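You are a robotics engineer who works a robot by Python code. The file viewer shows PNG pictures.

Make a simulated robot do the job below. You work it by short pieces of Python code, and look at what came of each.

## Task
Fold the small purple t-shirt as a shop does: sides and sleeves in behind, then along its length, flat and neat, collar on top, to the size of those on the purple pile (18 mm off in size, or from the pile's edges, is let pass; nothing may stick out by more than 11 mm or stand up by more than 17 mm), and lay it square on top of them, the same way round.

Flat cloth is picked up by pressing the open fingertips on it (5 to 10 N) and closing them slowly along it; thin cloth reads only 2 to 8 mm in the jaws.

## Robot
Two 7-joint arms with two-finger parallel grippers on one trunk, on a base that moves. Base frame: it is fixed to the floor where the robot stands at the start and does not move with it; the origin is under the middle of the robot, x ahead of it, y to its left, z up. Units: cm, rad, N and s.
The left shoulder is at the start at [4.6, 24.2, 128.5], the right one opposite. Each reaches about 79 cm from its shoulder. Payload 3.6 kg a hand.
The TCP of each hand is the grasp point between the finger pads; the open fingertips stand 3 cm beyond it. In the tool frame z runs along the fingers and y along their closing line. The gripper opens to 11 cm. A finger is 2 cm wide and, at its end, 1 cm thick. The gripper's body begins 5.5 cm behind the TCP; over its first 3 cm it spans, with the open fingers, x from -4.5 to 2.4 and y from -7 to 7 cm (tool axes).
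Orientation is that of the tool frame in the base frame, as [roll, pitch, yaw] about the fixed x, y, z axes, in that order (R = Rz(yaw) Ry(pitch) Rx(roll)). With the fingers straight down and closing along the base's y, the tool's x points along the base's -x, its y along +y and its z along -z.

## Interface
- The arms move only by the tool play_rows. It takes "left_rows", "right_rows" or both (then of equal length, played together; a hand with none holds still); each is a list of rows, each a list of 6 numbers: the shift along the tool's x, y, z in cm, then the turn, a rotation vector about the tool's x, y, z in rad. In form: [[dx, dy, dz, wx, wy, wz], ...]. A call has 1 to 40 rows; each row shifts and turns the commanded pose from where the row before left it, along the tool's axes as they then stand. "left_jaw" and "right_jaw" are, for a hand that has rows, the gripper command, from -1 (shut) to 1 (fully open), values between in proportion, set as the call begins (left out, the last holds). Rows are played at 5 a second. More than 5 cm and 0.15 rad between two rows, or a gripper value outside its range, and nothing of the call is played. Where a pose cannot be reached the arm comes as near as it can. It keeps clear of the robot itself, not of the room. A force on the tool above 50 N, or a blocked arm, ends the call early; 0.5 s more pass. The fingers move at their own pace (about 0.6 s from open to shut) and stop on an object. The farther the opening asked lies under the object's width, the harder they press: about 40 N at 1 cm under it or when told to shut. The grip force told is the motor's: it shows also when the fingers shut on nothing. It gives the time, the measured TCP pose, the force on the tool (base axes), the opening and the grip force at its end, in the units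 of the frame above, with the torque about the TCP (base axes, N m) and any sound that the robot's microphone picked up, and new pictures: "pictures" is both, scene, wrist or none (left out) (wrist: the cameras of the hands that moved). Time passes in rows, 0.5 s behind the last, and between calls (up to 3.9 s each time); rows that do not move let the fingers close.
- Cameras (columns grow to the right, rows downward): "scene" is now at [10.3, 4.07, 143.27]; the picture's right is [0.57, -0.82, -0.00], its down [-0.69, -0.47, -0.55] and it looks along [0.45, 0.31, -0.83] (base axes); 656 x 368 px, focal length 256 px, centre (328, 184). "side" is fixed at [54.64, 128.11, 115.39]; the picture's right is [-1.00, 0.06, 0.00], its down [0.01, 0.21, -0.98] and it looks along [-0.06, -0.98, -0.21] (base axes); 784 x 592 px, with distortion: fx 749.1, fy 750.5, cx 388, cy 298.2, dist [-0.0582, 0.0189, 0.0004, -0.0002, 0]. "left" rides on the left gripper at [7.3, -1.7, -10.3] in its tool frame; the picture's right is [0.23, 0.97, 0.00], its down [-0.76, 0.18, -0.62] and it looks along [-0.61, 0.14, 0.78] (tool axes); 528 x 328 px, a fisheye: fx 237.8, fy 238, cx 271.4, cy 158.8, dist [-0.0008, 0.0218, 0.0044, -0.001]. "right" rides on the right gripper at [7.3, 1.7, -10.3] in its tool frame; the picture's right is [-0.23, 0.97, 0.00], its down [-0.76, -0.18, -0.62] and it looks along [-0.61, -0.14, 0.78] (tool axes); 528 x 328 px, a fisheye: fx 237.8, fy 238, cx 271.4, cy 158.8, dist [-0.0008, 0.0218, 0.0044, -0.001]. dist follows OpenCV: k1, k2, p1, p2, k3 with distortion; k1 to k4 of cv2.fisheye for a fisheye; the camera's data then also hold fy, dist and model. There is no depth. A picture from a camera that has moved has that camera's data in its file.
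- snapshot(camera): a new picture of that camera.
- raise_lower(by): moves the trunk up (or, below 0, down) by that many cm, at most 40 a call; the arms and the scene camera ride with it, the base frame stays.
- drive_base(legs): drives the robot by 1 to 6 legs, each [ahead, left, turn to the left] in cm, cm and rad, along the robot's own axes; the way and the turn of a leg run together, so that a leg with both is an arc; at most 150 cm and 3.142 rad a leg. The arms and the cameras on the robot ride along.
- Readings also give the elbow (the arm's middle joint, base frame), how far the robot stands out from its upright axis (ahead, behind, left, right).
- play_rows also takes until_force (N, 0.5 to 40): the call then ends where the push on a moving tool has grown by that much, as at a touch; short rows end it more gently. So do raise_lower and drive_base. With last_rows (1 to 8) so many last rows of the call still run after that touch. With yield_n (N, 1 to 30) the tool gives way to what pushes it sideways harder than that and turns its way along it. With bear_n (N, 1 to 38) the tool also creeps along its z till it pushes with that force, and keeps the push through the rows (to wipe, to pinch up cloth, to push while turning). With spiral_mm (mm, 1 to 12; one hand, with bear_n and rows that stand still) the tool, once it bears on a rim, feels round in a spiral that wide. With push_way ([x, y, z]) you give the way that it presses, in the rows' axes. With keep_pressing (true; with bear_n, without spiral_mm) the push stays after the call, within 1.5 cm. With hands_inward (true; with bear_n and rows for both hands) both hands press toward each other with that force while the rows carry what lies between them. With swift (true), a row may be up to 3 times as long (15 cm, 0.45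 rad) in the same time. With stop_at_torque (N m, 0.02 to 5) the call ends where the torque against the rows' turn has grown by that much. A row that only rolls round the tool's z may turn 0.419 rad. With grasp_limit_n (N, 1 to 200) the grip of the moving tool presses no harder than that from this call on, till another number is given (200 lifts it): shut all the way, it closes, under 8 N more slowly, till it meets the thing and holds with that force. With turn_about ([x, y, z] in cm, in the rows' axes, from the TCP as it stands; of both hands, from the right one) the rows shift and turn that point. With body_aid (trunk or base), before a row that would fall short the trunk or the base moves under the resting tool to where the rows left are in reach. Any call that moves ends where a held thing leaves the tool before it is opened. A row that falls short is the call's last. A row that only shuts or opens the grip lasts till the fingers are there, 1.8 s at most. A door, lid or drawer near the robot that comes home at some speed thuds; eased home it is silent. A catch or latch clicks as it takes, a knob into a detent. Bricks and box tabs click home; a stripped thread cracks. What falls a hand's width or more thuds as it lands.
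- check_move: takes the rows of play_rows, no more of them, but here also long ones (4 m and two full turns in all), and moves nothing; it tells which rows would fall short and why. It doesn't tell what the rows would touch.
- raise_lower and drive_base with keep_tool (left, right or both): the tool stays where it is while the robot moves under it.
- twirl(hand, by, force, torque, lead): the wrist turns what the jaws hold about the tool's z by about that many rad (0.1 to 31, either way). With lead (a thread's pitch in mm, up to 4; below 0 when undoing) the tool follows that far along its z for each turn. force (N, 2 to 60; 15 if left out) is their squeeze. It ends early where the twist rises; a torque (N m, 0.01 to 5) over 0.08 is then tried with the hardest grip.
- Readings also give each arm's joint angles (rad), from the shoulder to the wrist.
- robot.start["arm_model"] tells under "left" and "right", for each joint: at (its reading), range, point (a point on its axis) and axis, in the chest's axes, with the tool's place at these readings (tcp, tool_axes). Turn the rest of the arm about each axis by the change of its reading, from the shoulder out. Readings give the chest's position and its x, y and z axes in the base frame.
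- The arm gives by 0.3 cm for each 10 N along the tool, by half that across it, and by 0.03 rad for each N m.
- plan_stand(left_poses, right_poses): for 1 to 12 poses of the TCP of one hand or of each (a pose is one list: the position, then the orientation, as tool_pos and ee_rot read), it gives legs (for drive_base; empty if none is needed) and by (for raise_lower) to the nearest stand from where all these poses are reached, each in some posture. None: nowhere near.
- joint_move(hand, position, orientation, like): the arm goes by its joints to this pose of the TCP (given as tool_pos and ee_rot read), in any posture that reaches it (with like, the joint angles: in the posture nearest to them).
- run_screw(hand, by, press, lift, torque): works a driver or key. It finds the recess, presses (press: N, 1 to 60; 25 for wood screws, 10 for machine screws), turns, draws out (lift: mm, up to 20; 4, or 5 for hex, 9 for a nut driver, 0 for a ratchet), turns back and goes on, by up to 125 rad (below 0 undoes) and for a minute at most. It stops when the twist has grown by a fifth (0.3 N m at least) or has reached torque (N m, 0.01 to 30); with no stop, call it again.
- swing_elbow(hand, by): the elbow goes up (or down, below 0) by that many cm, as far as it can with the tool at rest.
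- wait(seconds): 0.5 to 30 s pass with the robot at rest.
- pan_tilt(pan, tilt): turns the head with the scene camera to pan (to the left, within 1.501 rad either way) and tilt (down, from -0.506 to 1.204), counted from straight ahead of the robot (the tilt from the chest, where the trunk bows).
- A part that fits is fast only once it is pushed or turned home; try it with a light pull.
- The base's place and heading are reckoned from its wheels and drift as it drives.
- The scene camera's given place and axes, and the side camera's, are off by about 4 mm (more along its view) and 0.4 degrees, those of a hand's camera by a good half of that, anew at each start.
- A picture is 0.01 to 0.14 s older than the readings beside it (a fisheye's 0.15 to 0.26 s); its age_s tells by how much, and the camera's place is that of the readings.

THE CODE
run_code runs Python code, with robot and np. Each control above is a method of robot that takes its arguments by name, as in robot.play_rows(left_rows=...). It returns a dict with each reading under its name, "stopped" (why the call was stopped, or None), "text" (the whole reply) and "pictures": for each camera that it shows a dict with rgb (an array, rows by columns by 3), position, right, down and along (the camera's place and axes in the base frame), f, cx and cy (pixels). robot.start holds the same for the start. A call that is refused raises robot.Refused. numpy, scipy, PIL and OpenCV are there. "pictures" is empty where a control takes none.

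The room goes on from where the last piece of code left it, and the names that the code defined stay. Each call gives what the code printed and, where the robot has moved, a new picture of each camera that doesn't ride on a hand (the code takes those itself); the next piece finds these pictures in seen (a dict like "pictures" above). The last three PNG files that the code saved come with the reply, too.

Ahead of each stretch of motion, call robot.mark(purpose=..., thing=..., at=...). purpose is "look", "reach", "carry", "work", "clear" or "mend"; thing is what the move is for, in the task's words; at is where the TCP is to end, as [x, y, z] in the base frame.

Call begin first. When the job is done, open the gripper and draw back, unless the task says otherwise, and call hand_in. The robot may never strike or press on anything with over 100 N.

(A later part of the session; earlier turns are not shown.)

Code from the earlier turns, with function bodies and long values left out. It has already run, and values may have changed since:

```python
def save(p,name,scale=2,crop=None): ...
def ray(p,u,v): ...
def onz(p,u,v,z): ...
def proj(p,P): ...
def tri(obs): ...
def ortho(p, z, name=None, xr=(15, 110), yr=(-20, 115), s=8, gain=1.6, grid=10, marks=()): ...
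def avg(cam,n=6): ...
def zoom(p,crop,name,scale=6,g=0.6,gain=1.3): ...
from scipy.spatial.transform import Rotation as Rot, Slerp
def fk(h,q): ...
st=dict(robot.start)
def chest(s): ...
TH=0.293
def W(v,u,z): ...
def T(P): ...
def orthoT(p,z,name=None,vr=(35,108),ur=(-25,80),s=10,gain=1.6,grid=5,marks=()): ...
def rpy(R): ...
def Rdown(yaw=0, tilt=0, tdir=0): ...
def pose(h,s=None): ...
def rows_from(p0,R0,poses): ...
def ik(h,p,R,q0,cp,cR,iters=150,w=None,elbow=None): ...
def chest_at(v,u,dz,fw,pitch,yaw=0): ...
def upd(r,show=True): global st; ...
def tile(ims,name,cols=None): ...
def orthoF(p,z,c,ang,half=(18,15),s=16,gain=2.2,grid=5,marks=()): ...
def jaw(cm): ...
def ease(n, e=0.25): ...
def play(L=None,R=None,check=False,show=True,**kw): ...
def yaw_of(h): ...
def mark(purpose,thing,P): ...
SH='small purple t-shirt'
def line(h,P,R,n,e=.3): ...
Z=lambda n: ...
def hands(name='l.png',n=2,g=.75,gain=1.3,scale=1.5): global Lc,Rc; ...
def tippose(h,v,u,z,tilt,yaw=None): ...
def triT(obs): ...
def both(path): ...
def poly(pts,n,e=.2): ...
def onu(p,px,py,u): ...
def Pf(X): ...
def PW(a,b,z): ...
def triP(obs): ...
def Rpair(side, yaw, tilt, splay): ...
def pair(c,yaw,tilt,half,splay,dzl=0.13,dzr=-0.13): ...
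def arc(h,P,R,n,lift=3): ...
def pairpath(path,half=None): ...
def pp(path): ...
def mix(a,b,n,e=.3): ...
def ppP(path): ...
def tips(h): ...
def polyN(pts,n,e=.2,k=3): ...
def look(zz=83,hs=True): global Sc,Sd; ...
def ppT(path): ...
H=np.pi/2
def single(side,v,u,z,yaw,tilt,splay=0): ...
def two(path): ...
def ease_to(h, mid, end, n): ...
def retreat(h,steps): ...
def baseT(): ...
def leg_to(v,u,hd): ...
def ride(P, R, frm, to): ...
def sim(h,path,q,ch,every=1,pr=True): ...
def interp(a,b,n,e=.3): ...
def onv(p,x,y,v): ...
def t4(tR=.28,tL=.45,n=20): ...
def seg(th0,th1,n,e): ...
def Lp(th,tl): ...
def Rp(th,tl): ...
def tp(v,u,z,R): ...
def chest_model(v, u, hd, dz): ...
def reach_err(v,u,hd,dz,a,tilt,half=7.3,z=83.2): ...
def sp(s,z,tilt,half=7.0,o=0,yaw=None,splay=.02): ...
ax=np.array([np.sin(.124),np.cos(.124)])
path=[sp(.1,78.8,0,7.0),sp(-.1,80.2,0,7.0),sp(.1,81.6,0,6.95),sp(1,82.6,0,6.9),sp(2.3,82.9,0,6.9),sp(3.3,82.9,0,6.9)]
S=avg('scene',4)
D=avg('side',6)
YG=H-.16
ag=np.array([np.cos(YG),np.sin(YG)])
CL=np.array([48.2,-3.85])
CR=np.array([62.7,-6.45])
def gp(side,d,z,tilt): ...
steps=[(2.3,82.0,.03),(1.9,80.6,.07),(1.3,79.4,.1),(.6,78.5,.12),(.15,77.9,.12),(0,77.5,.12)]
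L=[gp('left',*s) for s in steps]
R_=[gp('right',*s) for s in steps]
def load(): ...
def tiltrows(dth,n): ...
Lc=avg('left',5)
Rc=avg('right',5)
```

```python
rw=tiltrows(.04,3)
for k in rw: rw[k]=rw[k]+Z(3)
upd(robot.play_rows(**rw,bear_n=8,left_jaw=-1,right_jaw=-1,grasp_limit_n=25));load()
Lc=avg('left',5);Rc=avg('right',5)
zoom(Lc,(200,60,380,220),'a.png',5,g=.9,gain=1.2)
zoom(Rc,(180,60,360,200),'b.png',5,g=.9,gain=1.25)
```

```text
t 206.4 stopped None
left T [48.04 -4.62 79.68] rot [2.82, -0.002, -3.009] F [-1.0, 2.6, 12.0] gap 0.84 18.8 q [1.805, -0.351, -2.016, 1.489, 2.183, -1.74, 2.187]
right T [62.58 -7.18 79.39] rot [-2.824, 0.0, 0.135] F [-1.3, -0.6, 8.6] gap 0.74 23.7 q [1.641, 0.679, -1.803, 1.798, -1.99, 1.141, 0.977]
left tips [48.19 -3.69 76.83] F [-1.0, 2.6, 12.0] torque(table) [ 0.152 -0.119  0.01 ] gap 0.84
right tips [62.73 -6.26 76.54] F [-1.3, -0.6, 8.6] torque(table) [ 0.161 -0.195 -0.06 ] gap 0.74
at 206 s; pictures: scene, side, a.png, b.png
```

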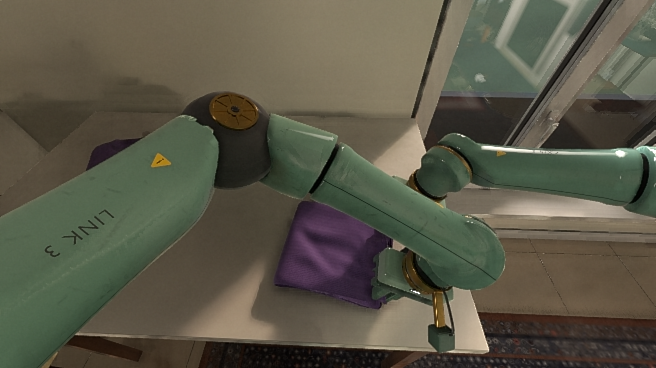

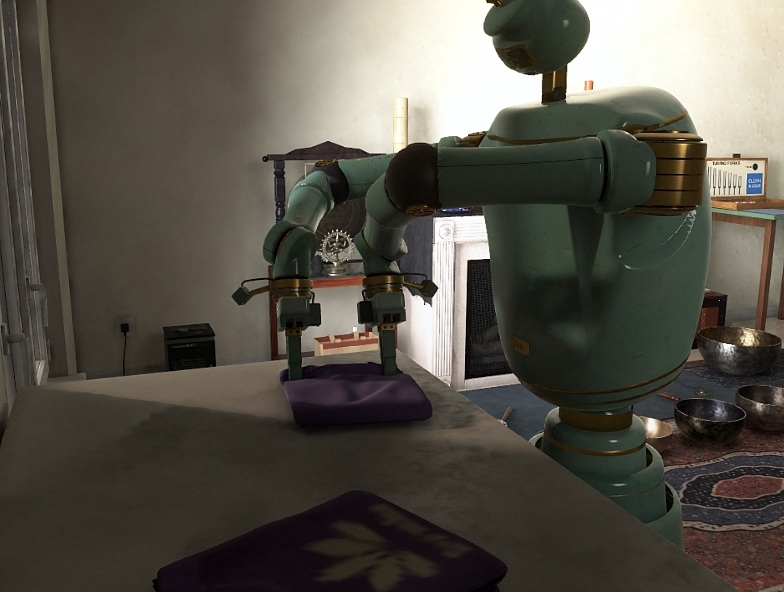

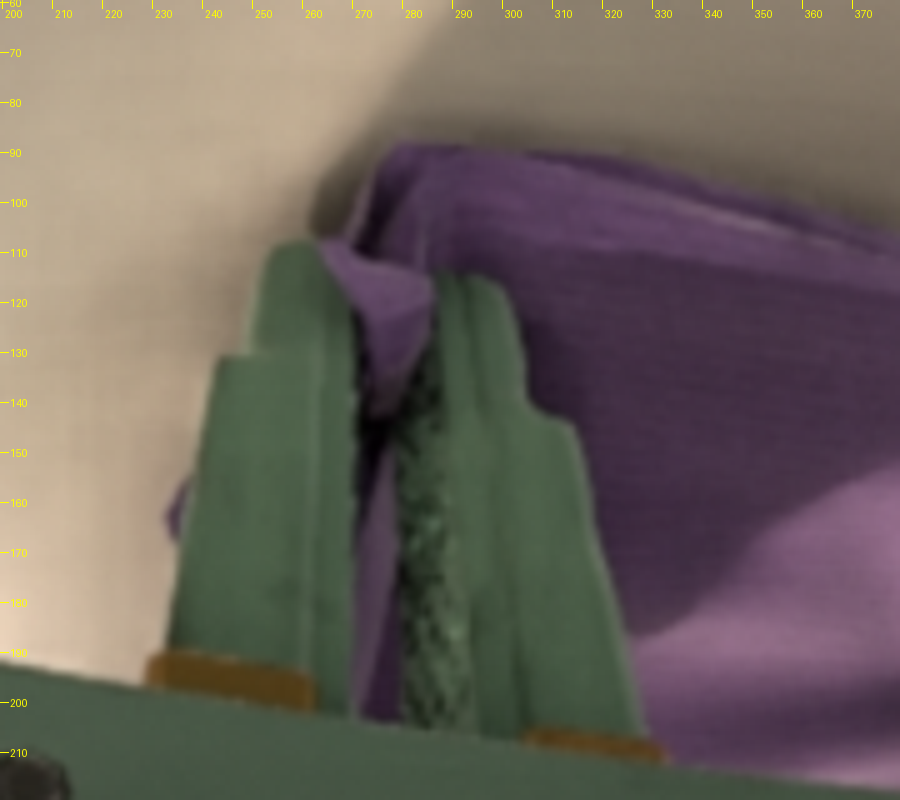

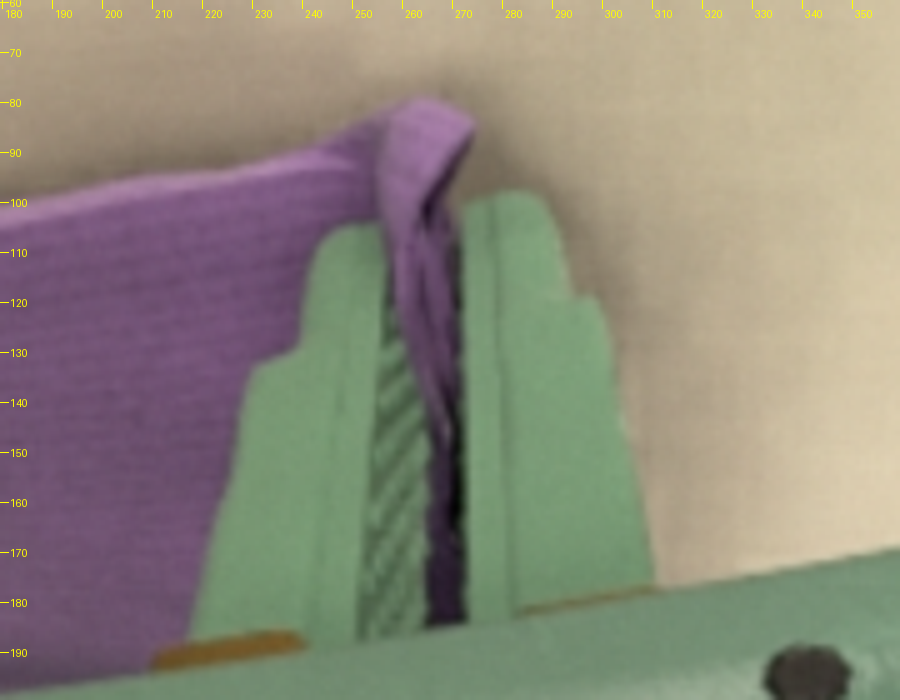

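```python
tl,tr=T(tips('left')),T(tips('right'));c0=(tl+tr)/2;d=tr-tl;hf0=np.hypot(d[0],d[1])/2;yw0=np.arctan2(d[1],d[0])+H;print(c0,hf0,yw0)
def bp(d,z,tilt,hf,yaw=None): return (c0[0]+d*ax[0],c0[1]+d*ax[1],z,yw0 if yaw is None else yaw,tilt,hf,0.0)
up=polyN([(0,76.7,.32,hf0),(.2,79,.34,hf0+.05),(1.2,83,.38,hf0+.15),(2.8,86,.4,hf0+.2)],6,.3,k=2)
L,R_=ppT([bp(*q) for q in up])
mark('carry',SH,PW(6.8,-.45,86))
c=play(L,R_,check=True)
if 'every row' in c['text']:
    play(L,R_)
    Lc=avg('left',5);Rc=avg('right',5)
    zoom(Lc,(170,20,470,240),'a.png',3,g=.8,gain=1.3)
    zoom(Rc,(60,20,360,220),'b.png',3,g=.8,gain=1.35)
```

```text
[55.45922855 -4.97117368 76.68691811] 7.383839794443777 1.395838216266777
check: every row is in reach
t 208.8 stopped None
left T [48.2  -1.93 88.47] rot [2.754, 0.003, -3.023] F [0.1, 0.3, -0.3] gap 0.6 22.6 q [2.021, -0.267, -1.89, 1.655, 2.416, -1.911, 2.279]
right T [63.17 -4.66 88.19] rot [-2.752, 0.004, 0.117] F [-2.5, -0.7, -0.8] gap 0.6 25.2 q [1.77, 0.684, -1.695, 1.869, -1.892, 1.248, 0.998]
at 209 s; pictures: scene, side, a.png, b.png
```

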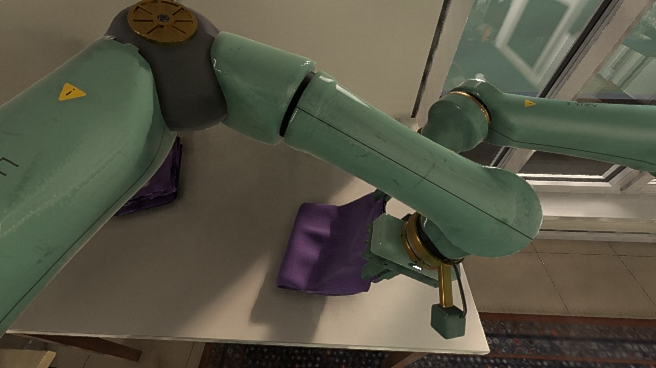

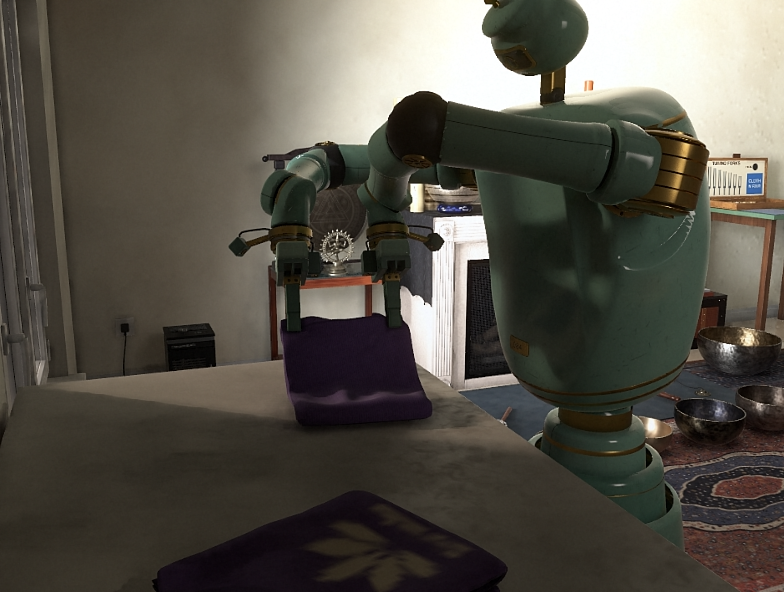

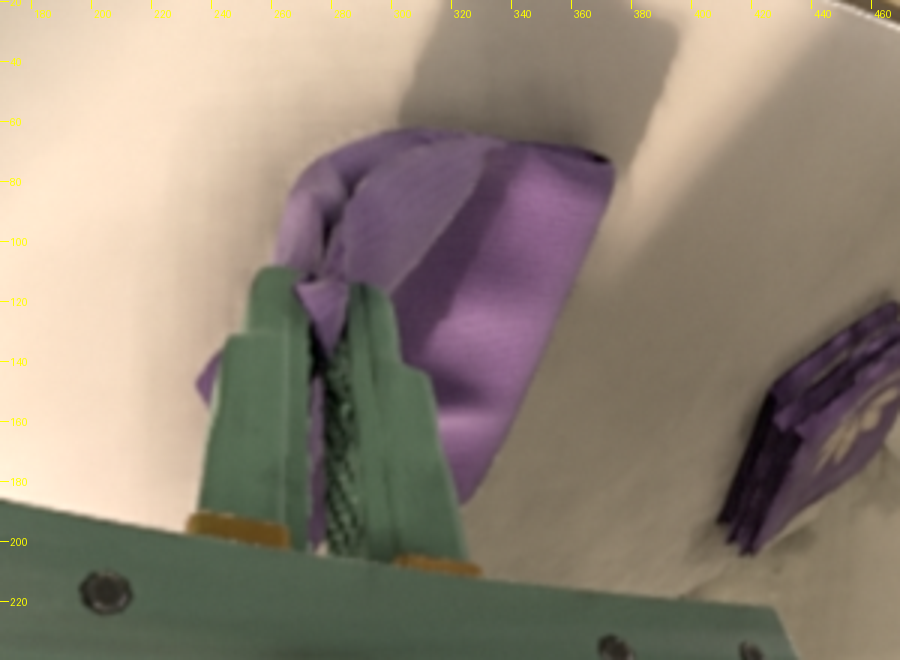

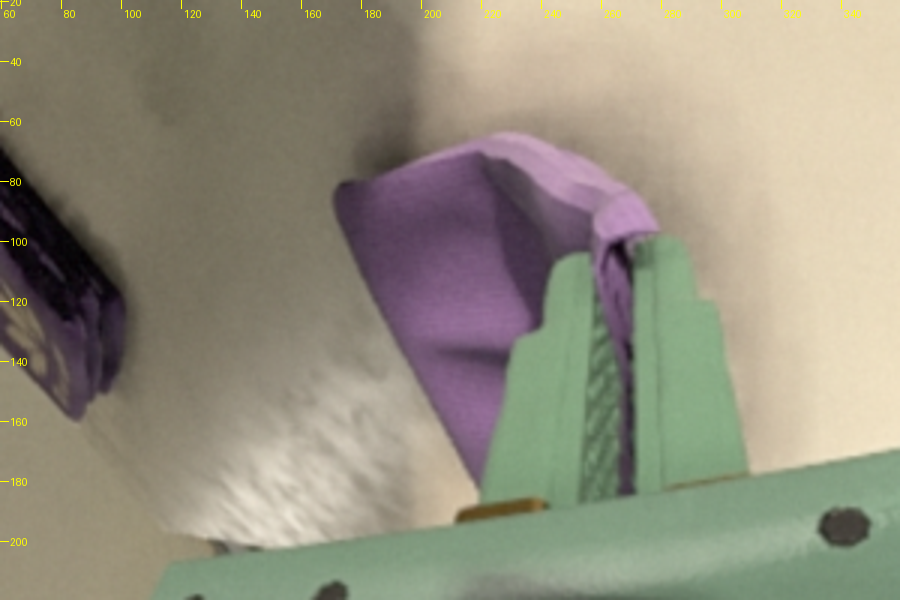

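```python
hf=hf0+.2
A=[bp(d,z,t,hf) for d,z,t in polyN([(2.8,86,.4),(6,91,.35),(10,95.5,.25),(13.5,99,.12)],7,.01,k=2)]
A=[A[0]]+A[1:]
a1=np.array(A[-1]);a2=np.array([60.5,7.0,102.5,-.03,0,hf,0])
n=15;Bq=[]
for i,t in enumerate(ease(n,.2)):
    t=min(t,1);q=a1+(a2-a1)*t;k=min(1,(i+1)/6);q[2]=a1[2]+(a2[2]-a1[2])*(1-(1-k)**2);q[1]+=2.0*np.sin(np.pi*t);Bq.append(tuple(q))
L,R_=ppT(A+Bq)
print(np.abs(np.array(rows_from(*pose('right'),R_))).max(0).round(2),np.abs(np.array(rows_from(*pose('left'),L))).max(0).round(2))
c=play(L,R_,check=True)
if 'every row' in c['text']:
    play(L,R_)
    r=upd(robot.raise_lower(by=7.5));print(st['chest position'],st.get('trunk travel left (down, up)'))
    S=avg('scene',4);zoom(S,(180,0,480,260),'s.png',3,g=.7,gain=1.5)
    D=avg('side',4);zoom(D,(220,130,470,440),'d.png',3,g=.55,gain=1.6)
    hands('l.png',3)
```

```text
[0.55 2.26 1.8  0.06 0.01 0.11] [0.64 2.26 1.82 0.06 0.01 0.11]
check: every row is in reach
t 214.2 stopped None
left T [ 60.67  14.45 105.65] rot [-3.14, -0.009, 1.834] F [-0.5, 0.2, 0.6] gap 0.6 21.3 q [1.962, 0.473, -1.34, 1.747, 2.649, -2.349, 0.588]
right T [ 60.23  -0.56 105.38] rot [3.14, 0.002, -1.309] F [-1.1, 0.1, -1.0] gap 0.6 24.0 q [2.206, 0.354, -1.653, 1.684, -1.812, 1.936, 2.297]
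t 215.8 stopped None
left T [ 60.82  14.47 112.94] rot [-3.14, -0.005, 1.836] F [-0.5, 0.2, 0.9] gap 0.6 22.1 q [2.096, 0.456, -1.648, 1.634, 2.58, -2.016, 0.244]
right T [ 60.31  -0.64 112.73] rot [-3.138, 0.002, -1.307] F [-0.9, 0.1, -1.0] gap 0.6 24.1 q [2.122, 0.325, -1.681, 1.578, -1.824, 1.934, 2.213]
[16.0, 9.27, 118.87] [-29.7, 46.6]
at 217 s; pictures: scene, side, s.png, d.png, l.png
```

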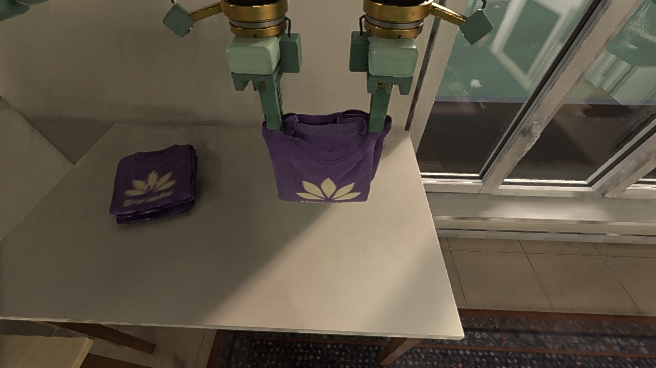

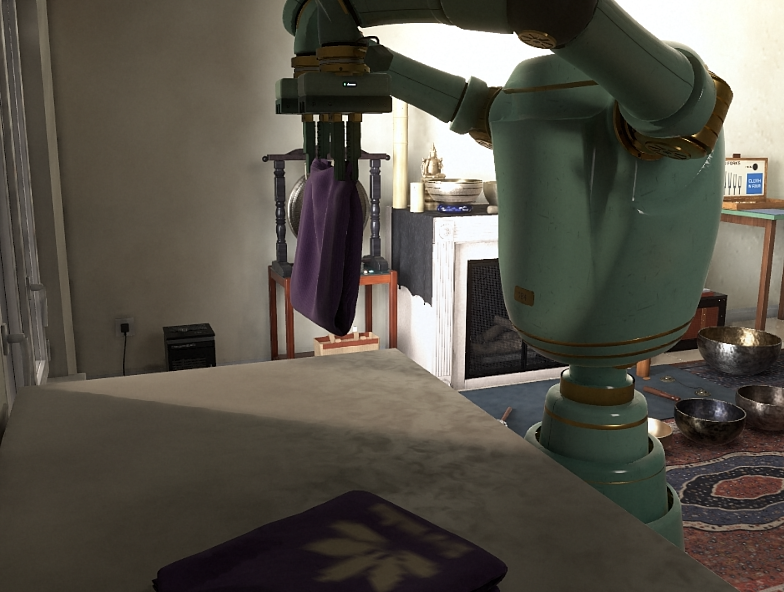

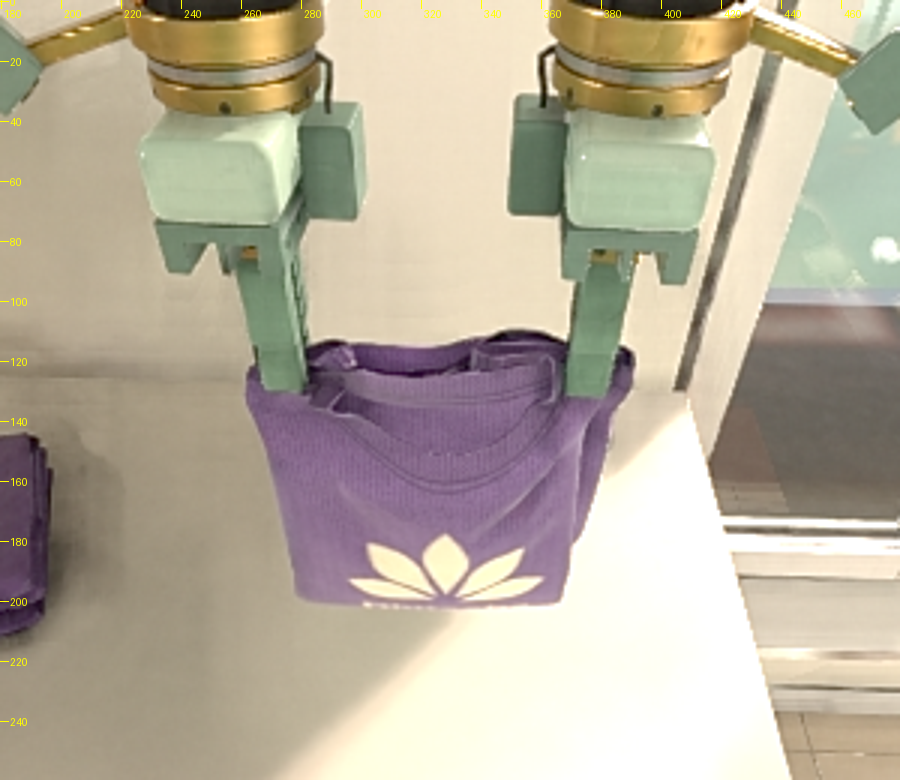

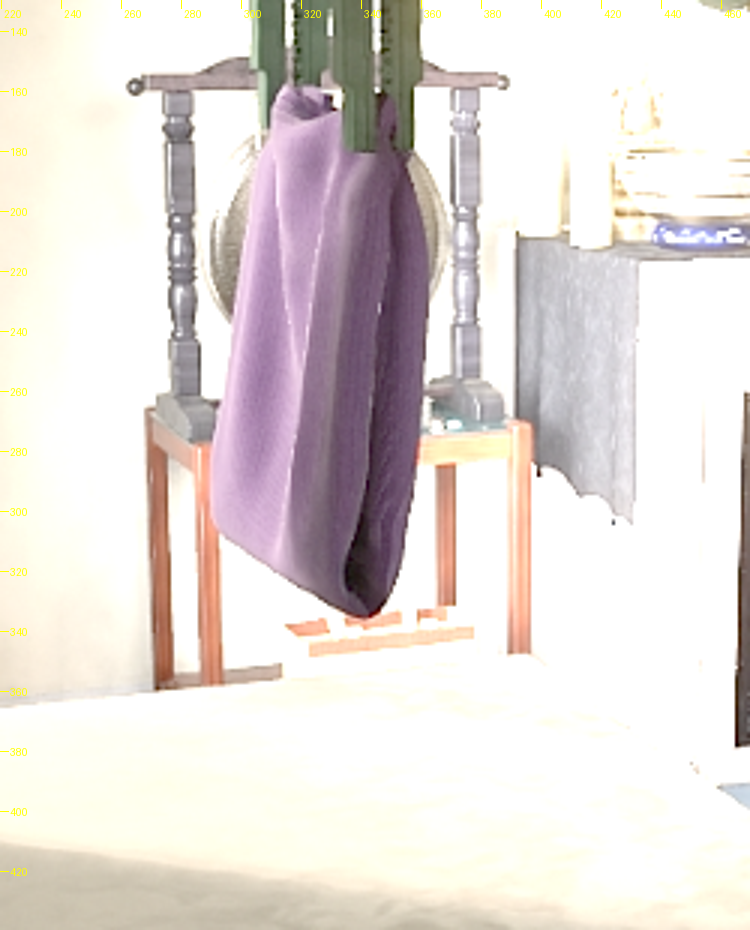

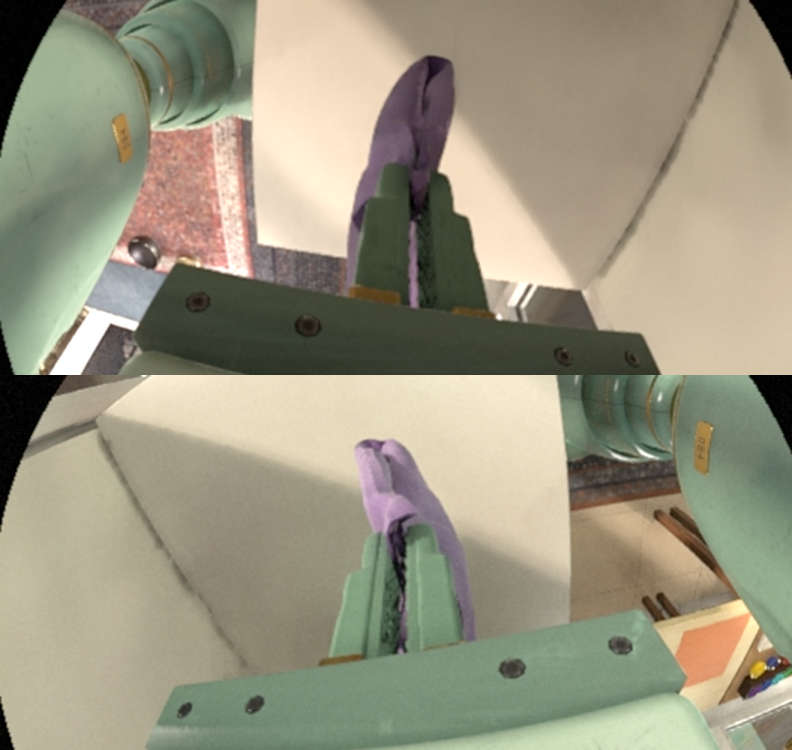

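```python
S=avg('scene',4);D=avg('side',4)
print('bottom L',triT([(S,274,200),(D,341,334)]),'bottom R',triT([(S,363,201),(D,290,306)]))
print('tips',T(tips('left')).round(1),T(tips('right')).round(1))
for z in(45,53,61):print(z,T(onz(S,94,339,z)).round(1),T(onz(S,78,367,z)).round(1))
print('leg foot',T(onz(S,152,352,0)).round(1), st['stands out'])
zoom(S,(0,290,220,368),'s.png',5,g=.6,gain=1.6)
for B in((24,31.5,.43),(24,31.5,.46)):
    print(B,[reach_err(*B,-10.4,7.0,t,half=7.6) for t in(.1,0,-.1)])
```

```text
bottom L (array([62.05, 17.99, 90.3 ]), [0.7, 0.7]) bottom R (array([63.91, -1.44, 89.65]), [1.13, 1.13])
tips [ 60.8  14.5 109.9] [ 60.3  -0.6 109.7]
45 [40.  76.1 45. ] [33.1 76.1 45. ]
53 [39.  69.6 53. ] [32.7 69.6 53. ]
61 [37.9 63.2 61. ] [32.3 63.2 61. ]
leg foot [42.6 83.3  0. ] [54.0, 30.0, 42.0, 38.0]
(24, 31.5, 0.43) [[np.float64(0.0), np.float64(0.73), np.float64(0.0), np.float64(0.71)], [np.float64(0.0), np.float64(0.31), np.float64(0.0), np.float64(0.19)], [np.float64(1.7), np.float64(0.1), np.float64(1.7), np.float64(0.12)]]
(24, 31.5, 0.46) [[np.float64(0.0), np.float64(0.63), np.float64(0.0), np.float64(0.8)], [np.float64(0.6), np.float64(0.09), np.float64(0.0), np.float64(0.5)], [np.float64(2.3), np.float64(0.1), np.float64(1.2), np.float64(0.15)]]
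at 217 s; pictures: s.png
```

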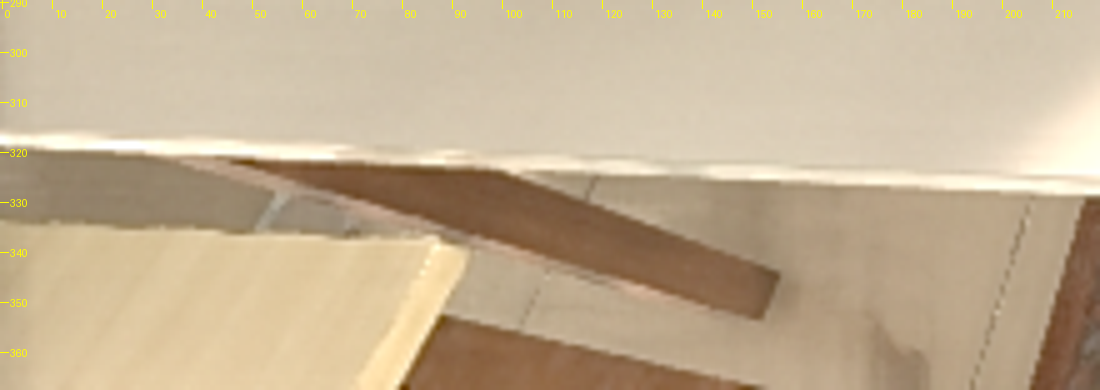

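```python
S0=robot.start['pictures']['scene']
print('side table corner',triT([(S,87,337),(S0,189,201)]))
S=avg('scene',4);D=avg('side',4)
for h in('left','right'): print(h,'tip in side',proj(D,tips(h)).round(1),'in scene',proj(S,tips(h)).round(1))
zoom(D,(280,140,380,345),'d.png',5,g=.55,gain=1.5)
zoom(S,(250,100,400,215),'s.png',6,g=.7,gain=1.4)
box=[np.array([[11.8,9.4],[11.8,-10.3],[-12.6,-10.3],[-12.6,9.4],[11.8,9.4]])]
orthoF(S,82,(56,76),0.7,half=(20,15),gain=2.4,marks=box).save('o.png')
```

```text
side table corner (array([37.08, 58.23, 69.08]), [0.24, 0.24])
left tip in side [345.1 180.1] in scene [276.7 125.9]
right tip in side [317.8 176. ] in scene [374.6 132.4]
at 217 s; pictures: d.png, s.png, o.png
```

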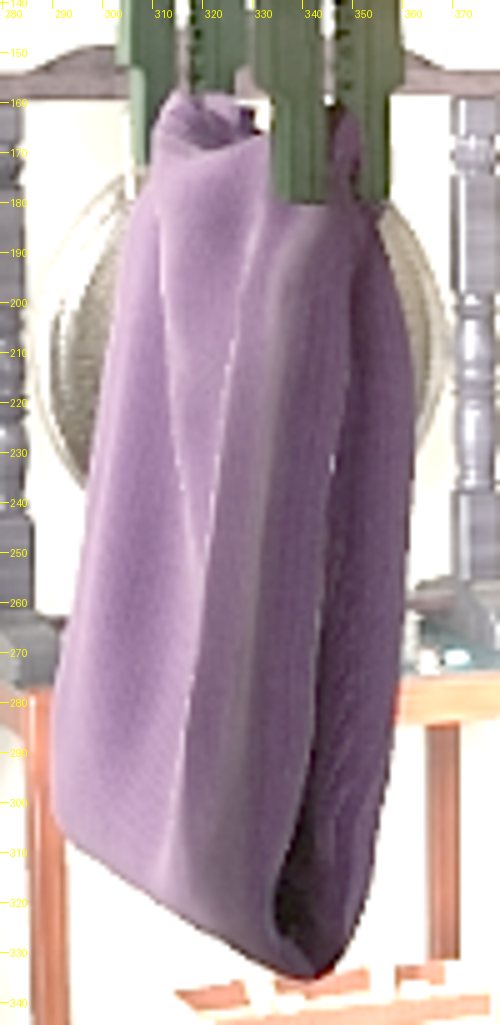

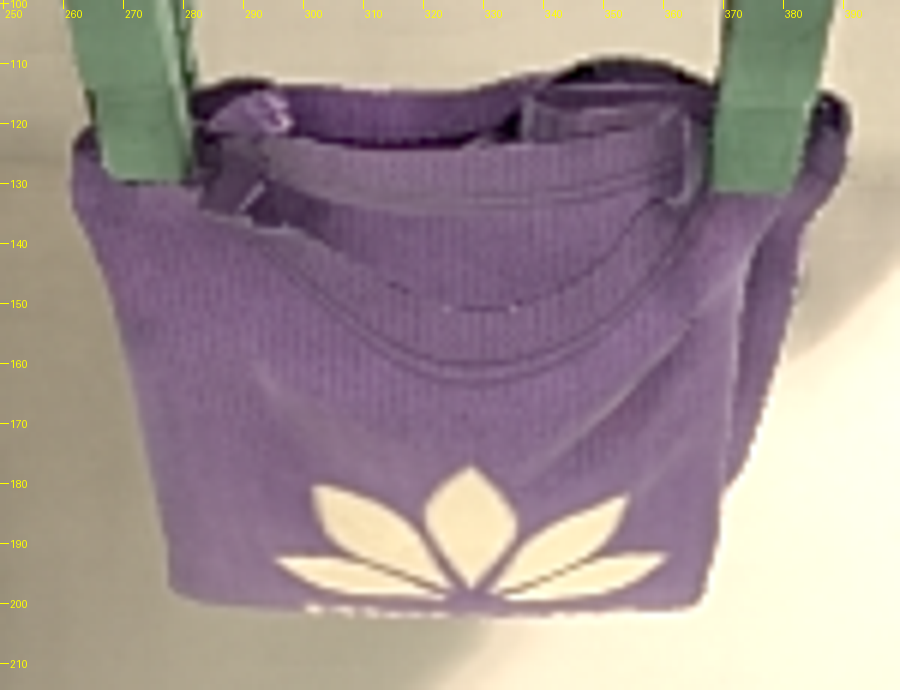

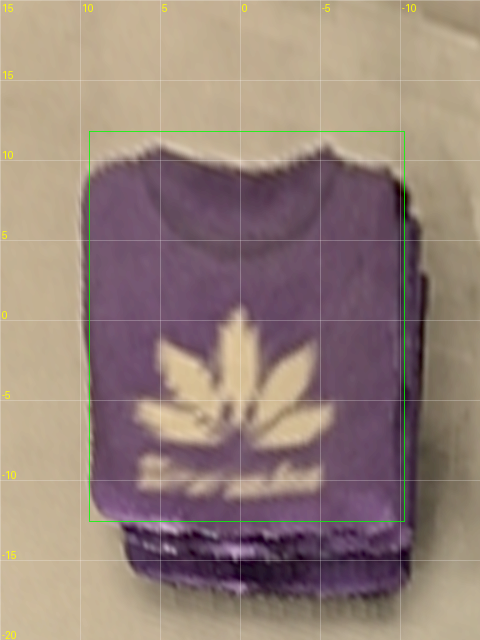

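```python
Lc=avg('left',4);Rc=avg('right',4)
zoom(Lc,(0,0,528,328),'a.png',2,g=.7,gain=1.3);zoom(Rc,(0,0,528,328),'b.png',2,g=.7,gain=1.3)
for nm,p in(('L',Lc),('R',Rc)):
    print(nm,[proj(p,W(*x)).round(0).tolist() for x in((37.1,58.2,69),(37.9,63.2,61),(40,76,45))])
print([k for k in robot.start.keys()])
```

```text
L [[199.0, -169.0], [216.0, -168.0], [243.0, -172.0]]
R [[377.0, 192.0], [368.0, 186.0], [354.0, 181.0]]
['stopped', 'text', 'time_s', 'left_tool_pos', 'left_ee_rot', 'left_force', 'left_ft_torque', 'left_finger_gap', 'left_grasp_force', 'left_joint angles', 'left_elbow', 'right_tool_pos', 'right_ee_rot', 'right_force', 'right_ft_torque', 'right_finger_gap', 'right_grasp_force', 'right_joint angles', 'right_elbow', 'trunk travel left (down, up)', 'robot x, y, heading', 'stands out', 'chest position', 'chest axes', 'head pan, tilt', 'pictures', 'arm_model']
at 217 s; pictures: a.png, b.png
```

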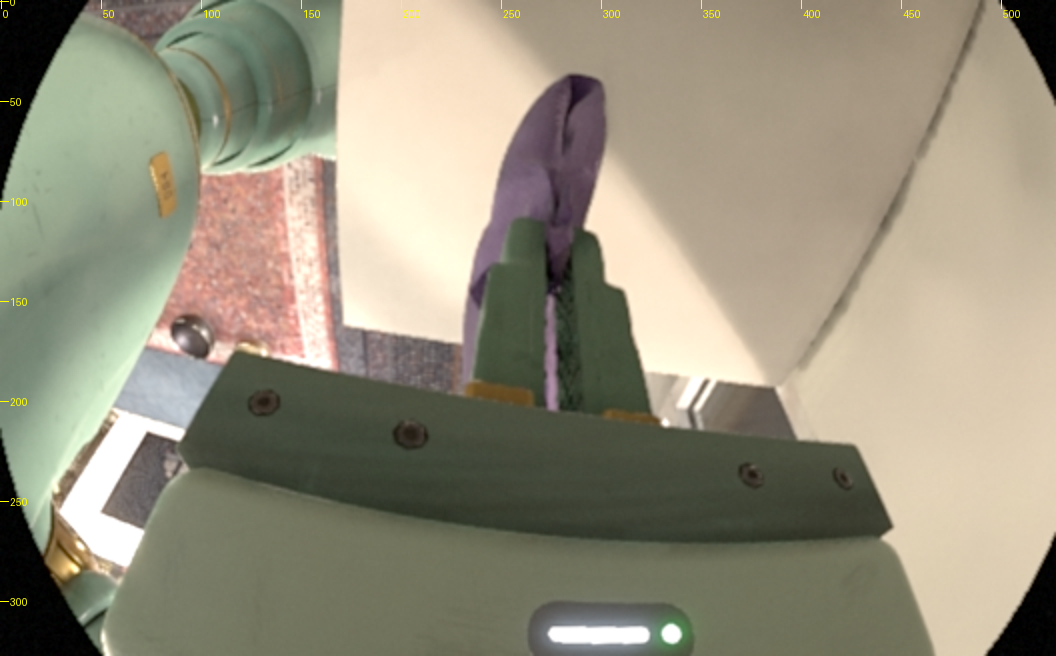

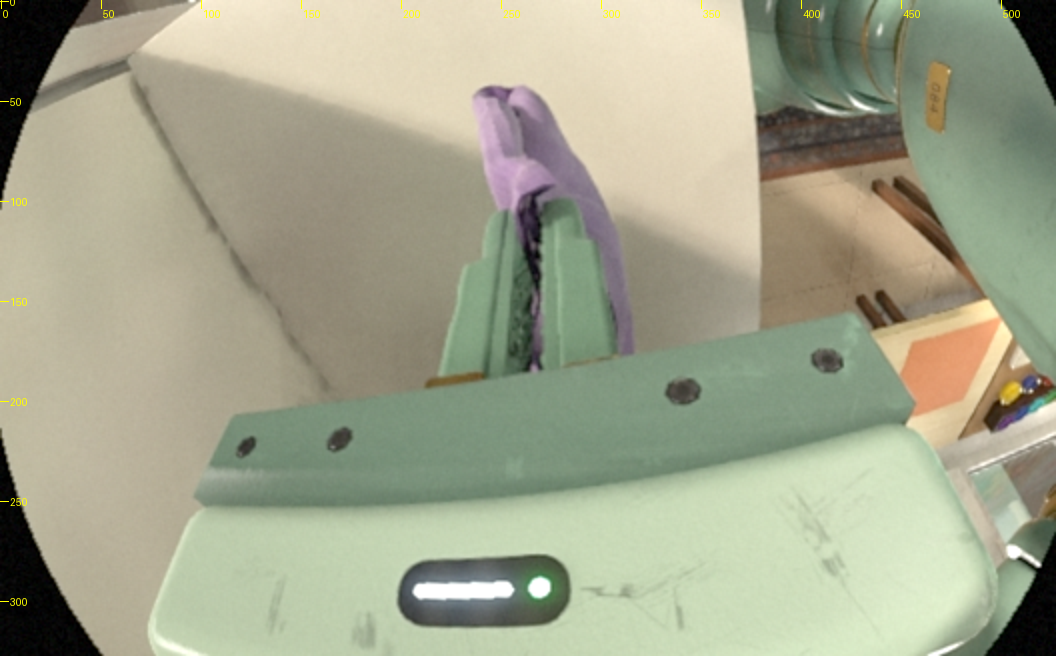

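```python
for px in((438,91),(449,89),(430,148),(440,146)):print('foot',T(onz(Rc,*px,0)).round(1))
for z in(45,53,61,69):print(z,'Rc',T(onz(Rc,440,165,z)).round(1),T(onz(Rc,490,150,z)).round(1),'S',T(onz(S,93,341,z)).round(1))
for z in(0,15,25):print('base side',z,T(onz(Rc,380,56,z)).round(1),T(onz(Lc,166,79,z)).round(1),baseT())
```

```text
foot [-32.6  60.7   0. ]
foot [-41.8  60.5   0. ]
foot [-32.8 107.3   0. ]
foot [-42.3 107.6  -0. ]
45 Rc [-8.5 78.5 45. ] [-44.7  77.2  45. ] S [39.5 76.  45. ]
53 Rc [-1.7 69.7 53. ] [-34.2  68.5  53. ] S [38.5 69.6 53. ]
61 Rc [ 5.1 60.8 61. ] [-23.6  59.8  61. ] S [37.5 63.2 61. ]
69 Rc [12. 52. 69.] [-13.1  51.1  69. ] S [36.5 56.8 69. ]
base side 0 [ 8.5 33.   0. ] [  8.6 -29.1   0. ] (np.float64(12.22463805521415), np.float64(4.271243895987445), 0.01100000000000001)
base side 15 [14.5 28.  15. ] [ 14.7 -22.9  15. ] (np.float64(12.22463805521415), np.float64(4.271243895987445), 0.01100000000000001)
base side 25 [18.6 24.7 25. ] [ 18.8 -18.8  25. ] (np.float64(12.22463805521415), np.float64(4.271243895987445), 0.01100000000000001)
at 217 s; pictures: none, as the robot has not moved
```

```python
for hd in(.37,.40,.43):print(hd,[[float(x) for x in reach_err(24,34.5,hd,-10.4,7.0,t,half=7.6)] for t in(0,-.1)])
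B5=(24.0,34.5,.41)
mark('carry',SH,PW(6.8,-.45,86))
r=upd(robot.drive_base(legs=[leg_to(*B5)]));print(baseT())
r=upd(robot.wait(seconds=.5),False)
look(82)
print(Pf(tips('left')).round(2),Pf(tips('right')).round(2))
```

```text
0.37 [[0.0, 0.71, 0.0, 0.42], [0.1, 0.19, 1.4, 0.14]]
0.4 [[0.0, 0.6, 0.0, 0.58], [0.8, 0.14, 0.8, 0.1]]
0.43 [[0.0, 0.45, 0.0, 0.7], [1.4, 0.15, 0.2, 0.19]]
t 219.9 stopped None
left T [ 65.1   62.62 113.12] rot [3.142, -0.005, 2.234] F [-0.8, 0.0, 0.2] gap 0.6 21.9 q [2.098, 0.456, -1.646, 1.634, 2.583, -2.019, 0.243]
right T [ 70.48  48.6  112.88] rot [-3.137, 0.004, -0.909] F [-0.9, -0.4, -1.1] gap 0.6 24.3 q [2.122, 0.325, -1.681, 1.578, -1.824, 1.934, 2.217]
(np.float64(24.444516467514696), np.float64(34.00921073282064), 0.40599999999999997)
[ -7.2    9.74 110.09] [ -7.79  -5.28 109.85]
at 221 s; pictures: scene, side, l.png, z2.png, o1.png
```

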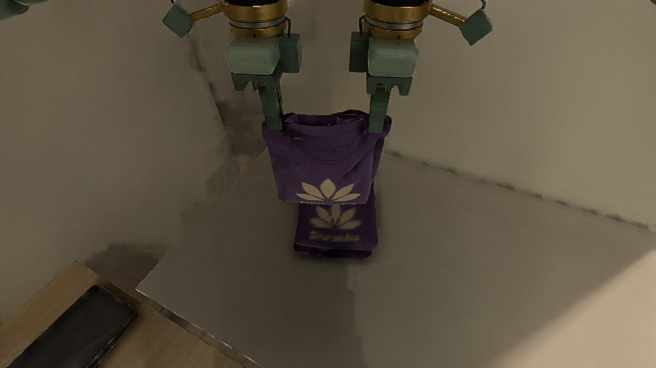

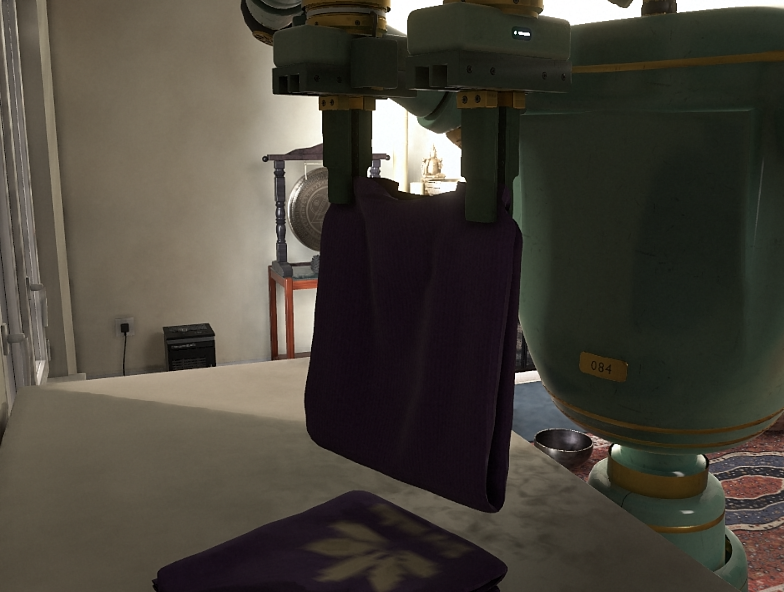

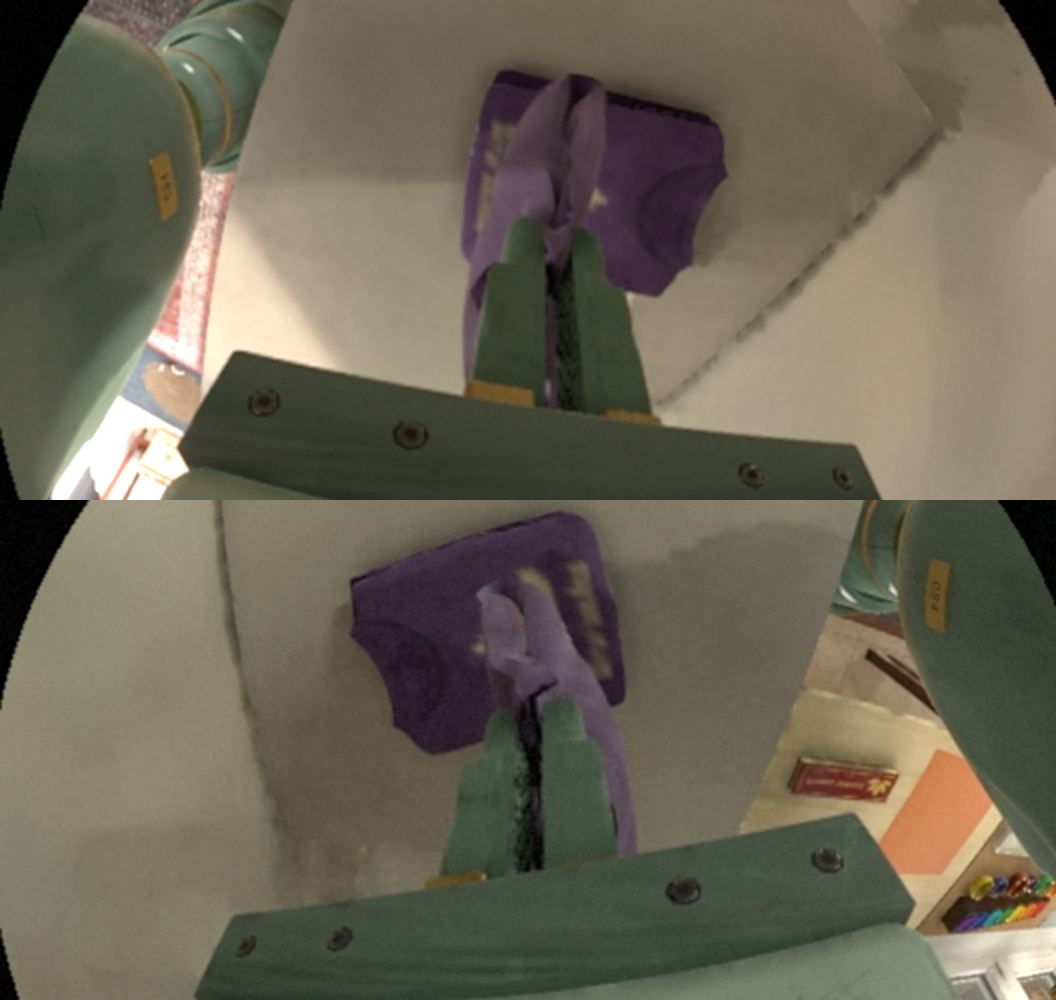

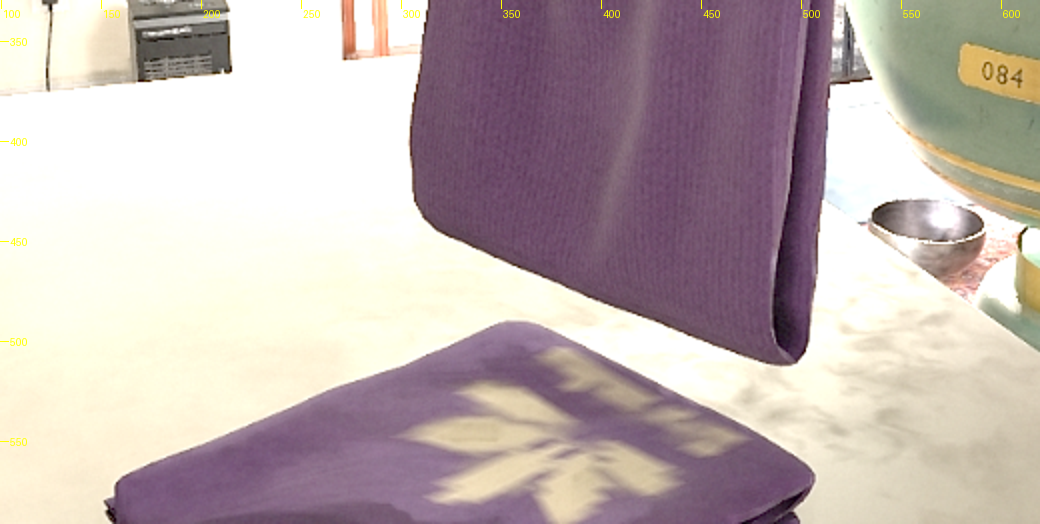

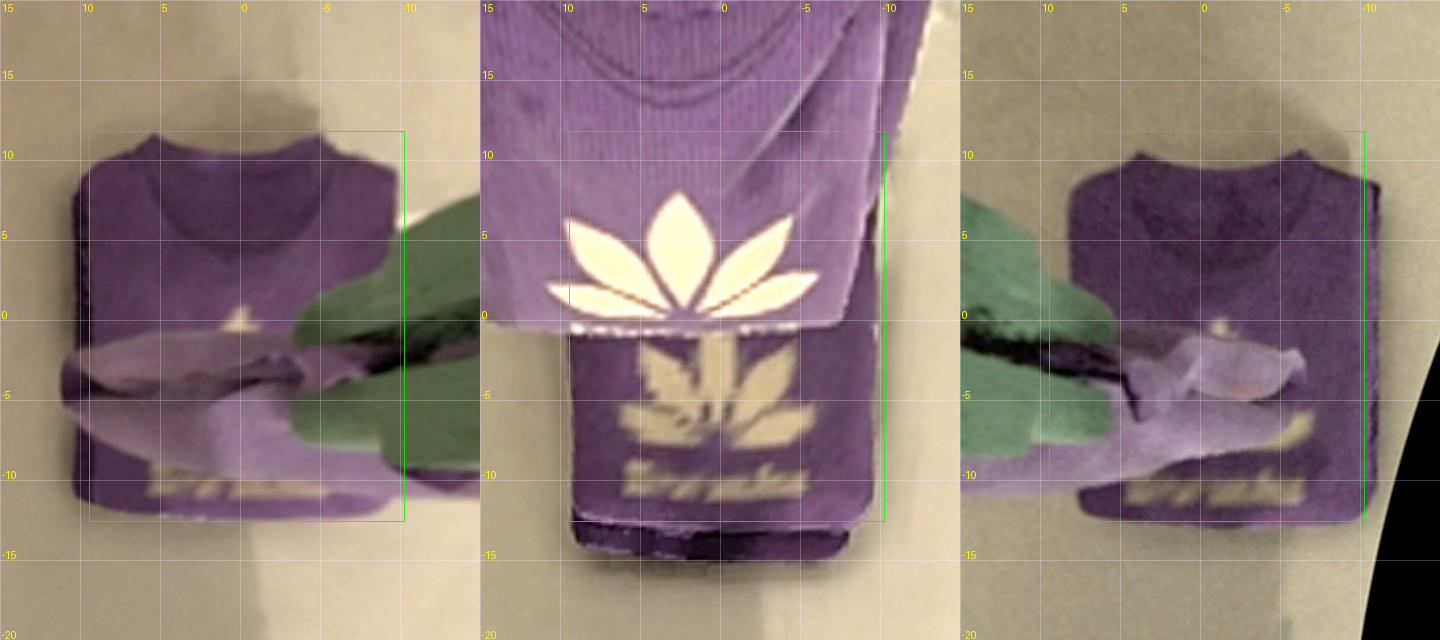

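```python
Lc=avg('left',6);Rc=avg('right',6);S=avg('scene',6);D=avg('side',6)
zoom(Lc,(220,25,380,160),'a.png',6,g=.7,gain=1.6);zoom(Rc,(165,0,325,135),'b.png',6,g=.7,gain=1.7);zoom(S,(255,100,400,270),'s.png',6,g=.6,gain=1.9)
```

```text
at 221 s; pictures: a.png, b.png, s.png
```

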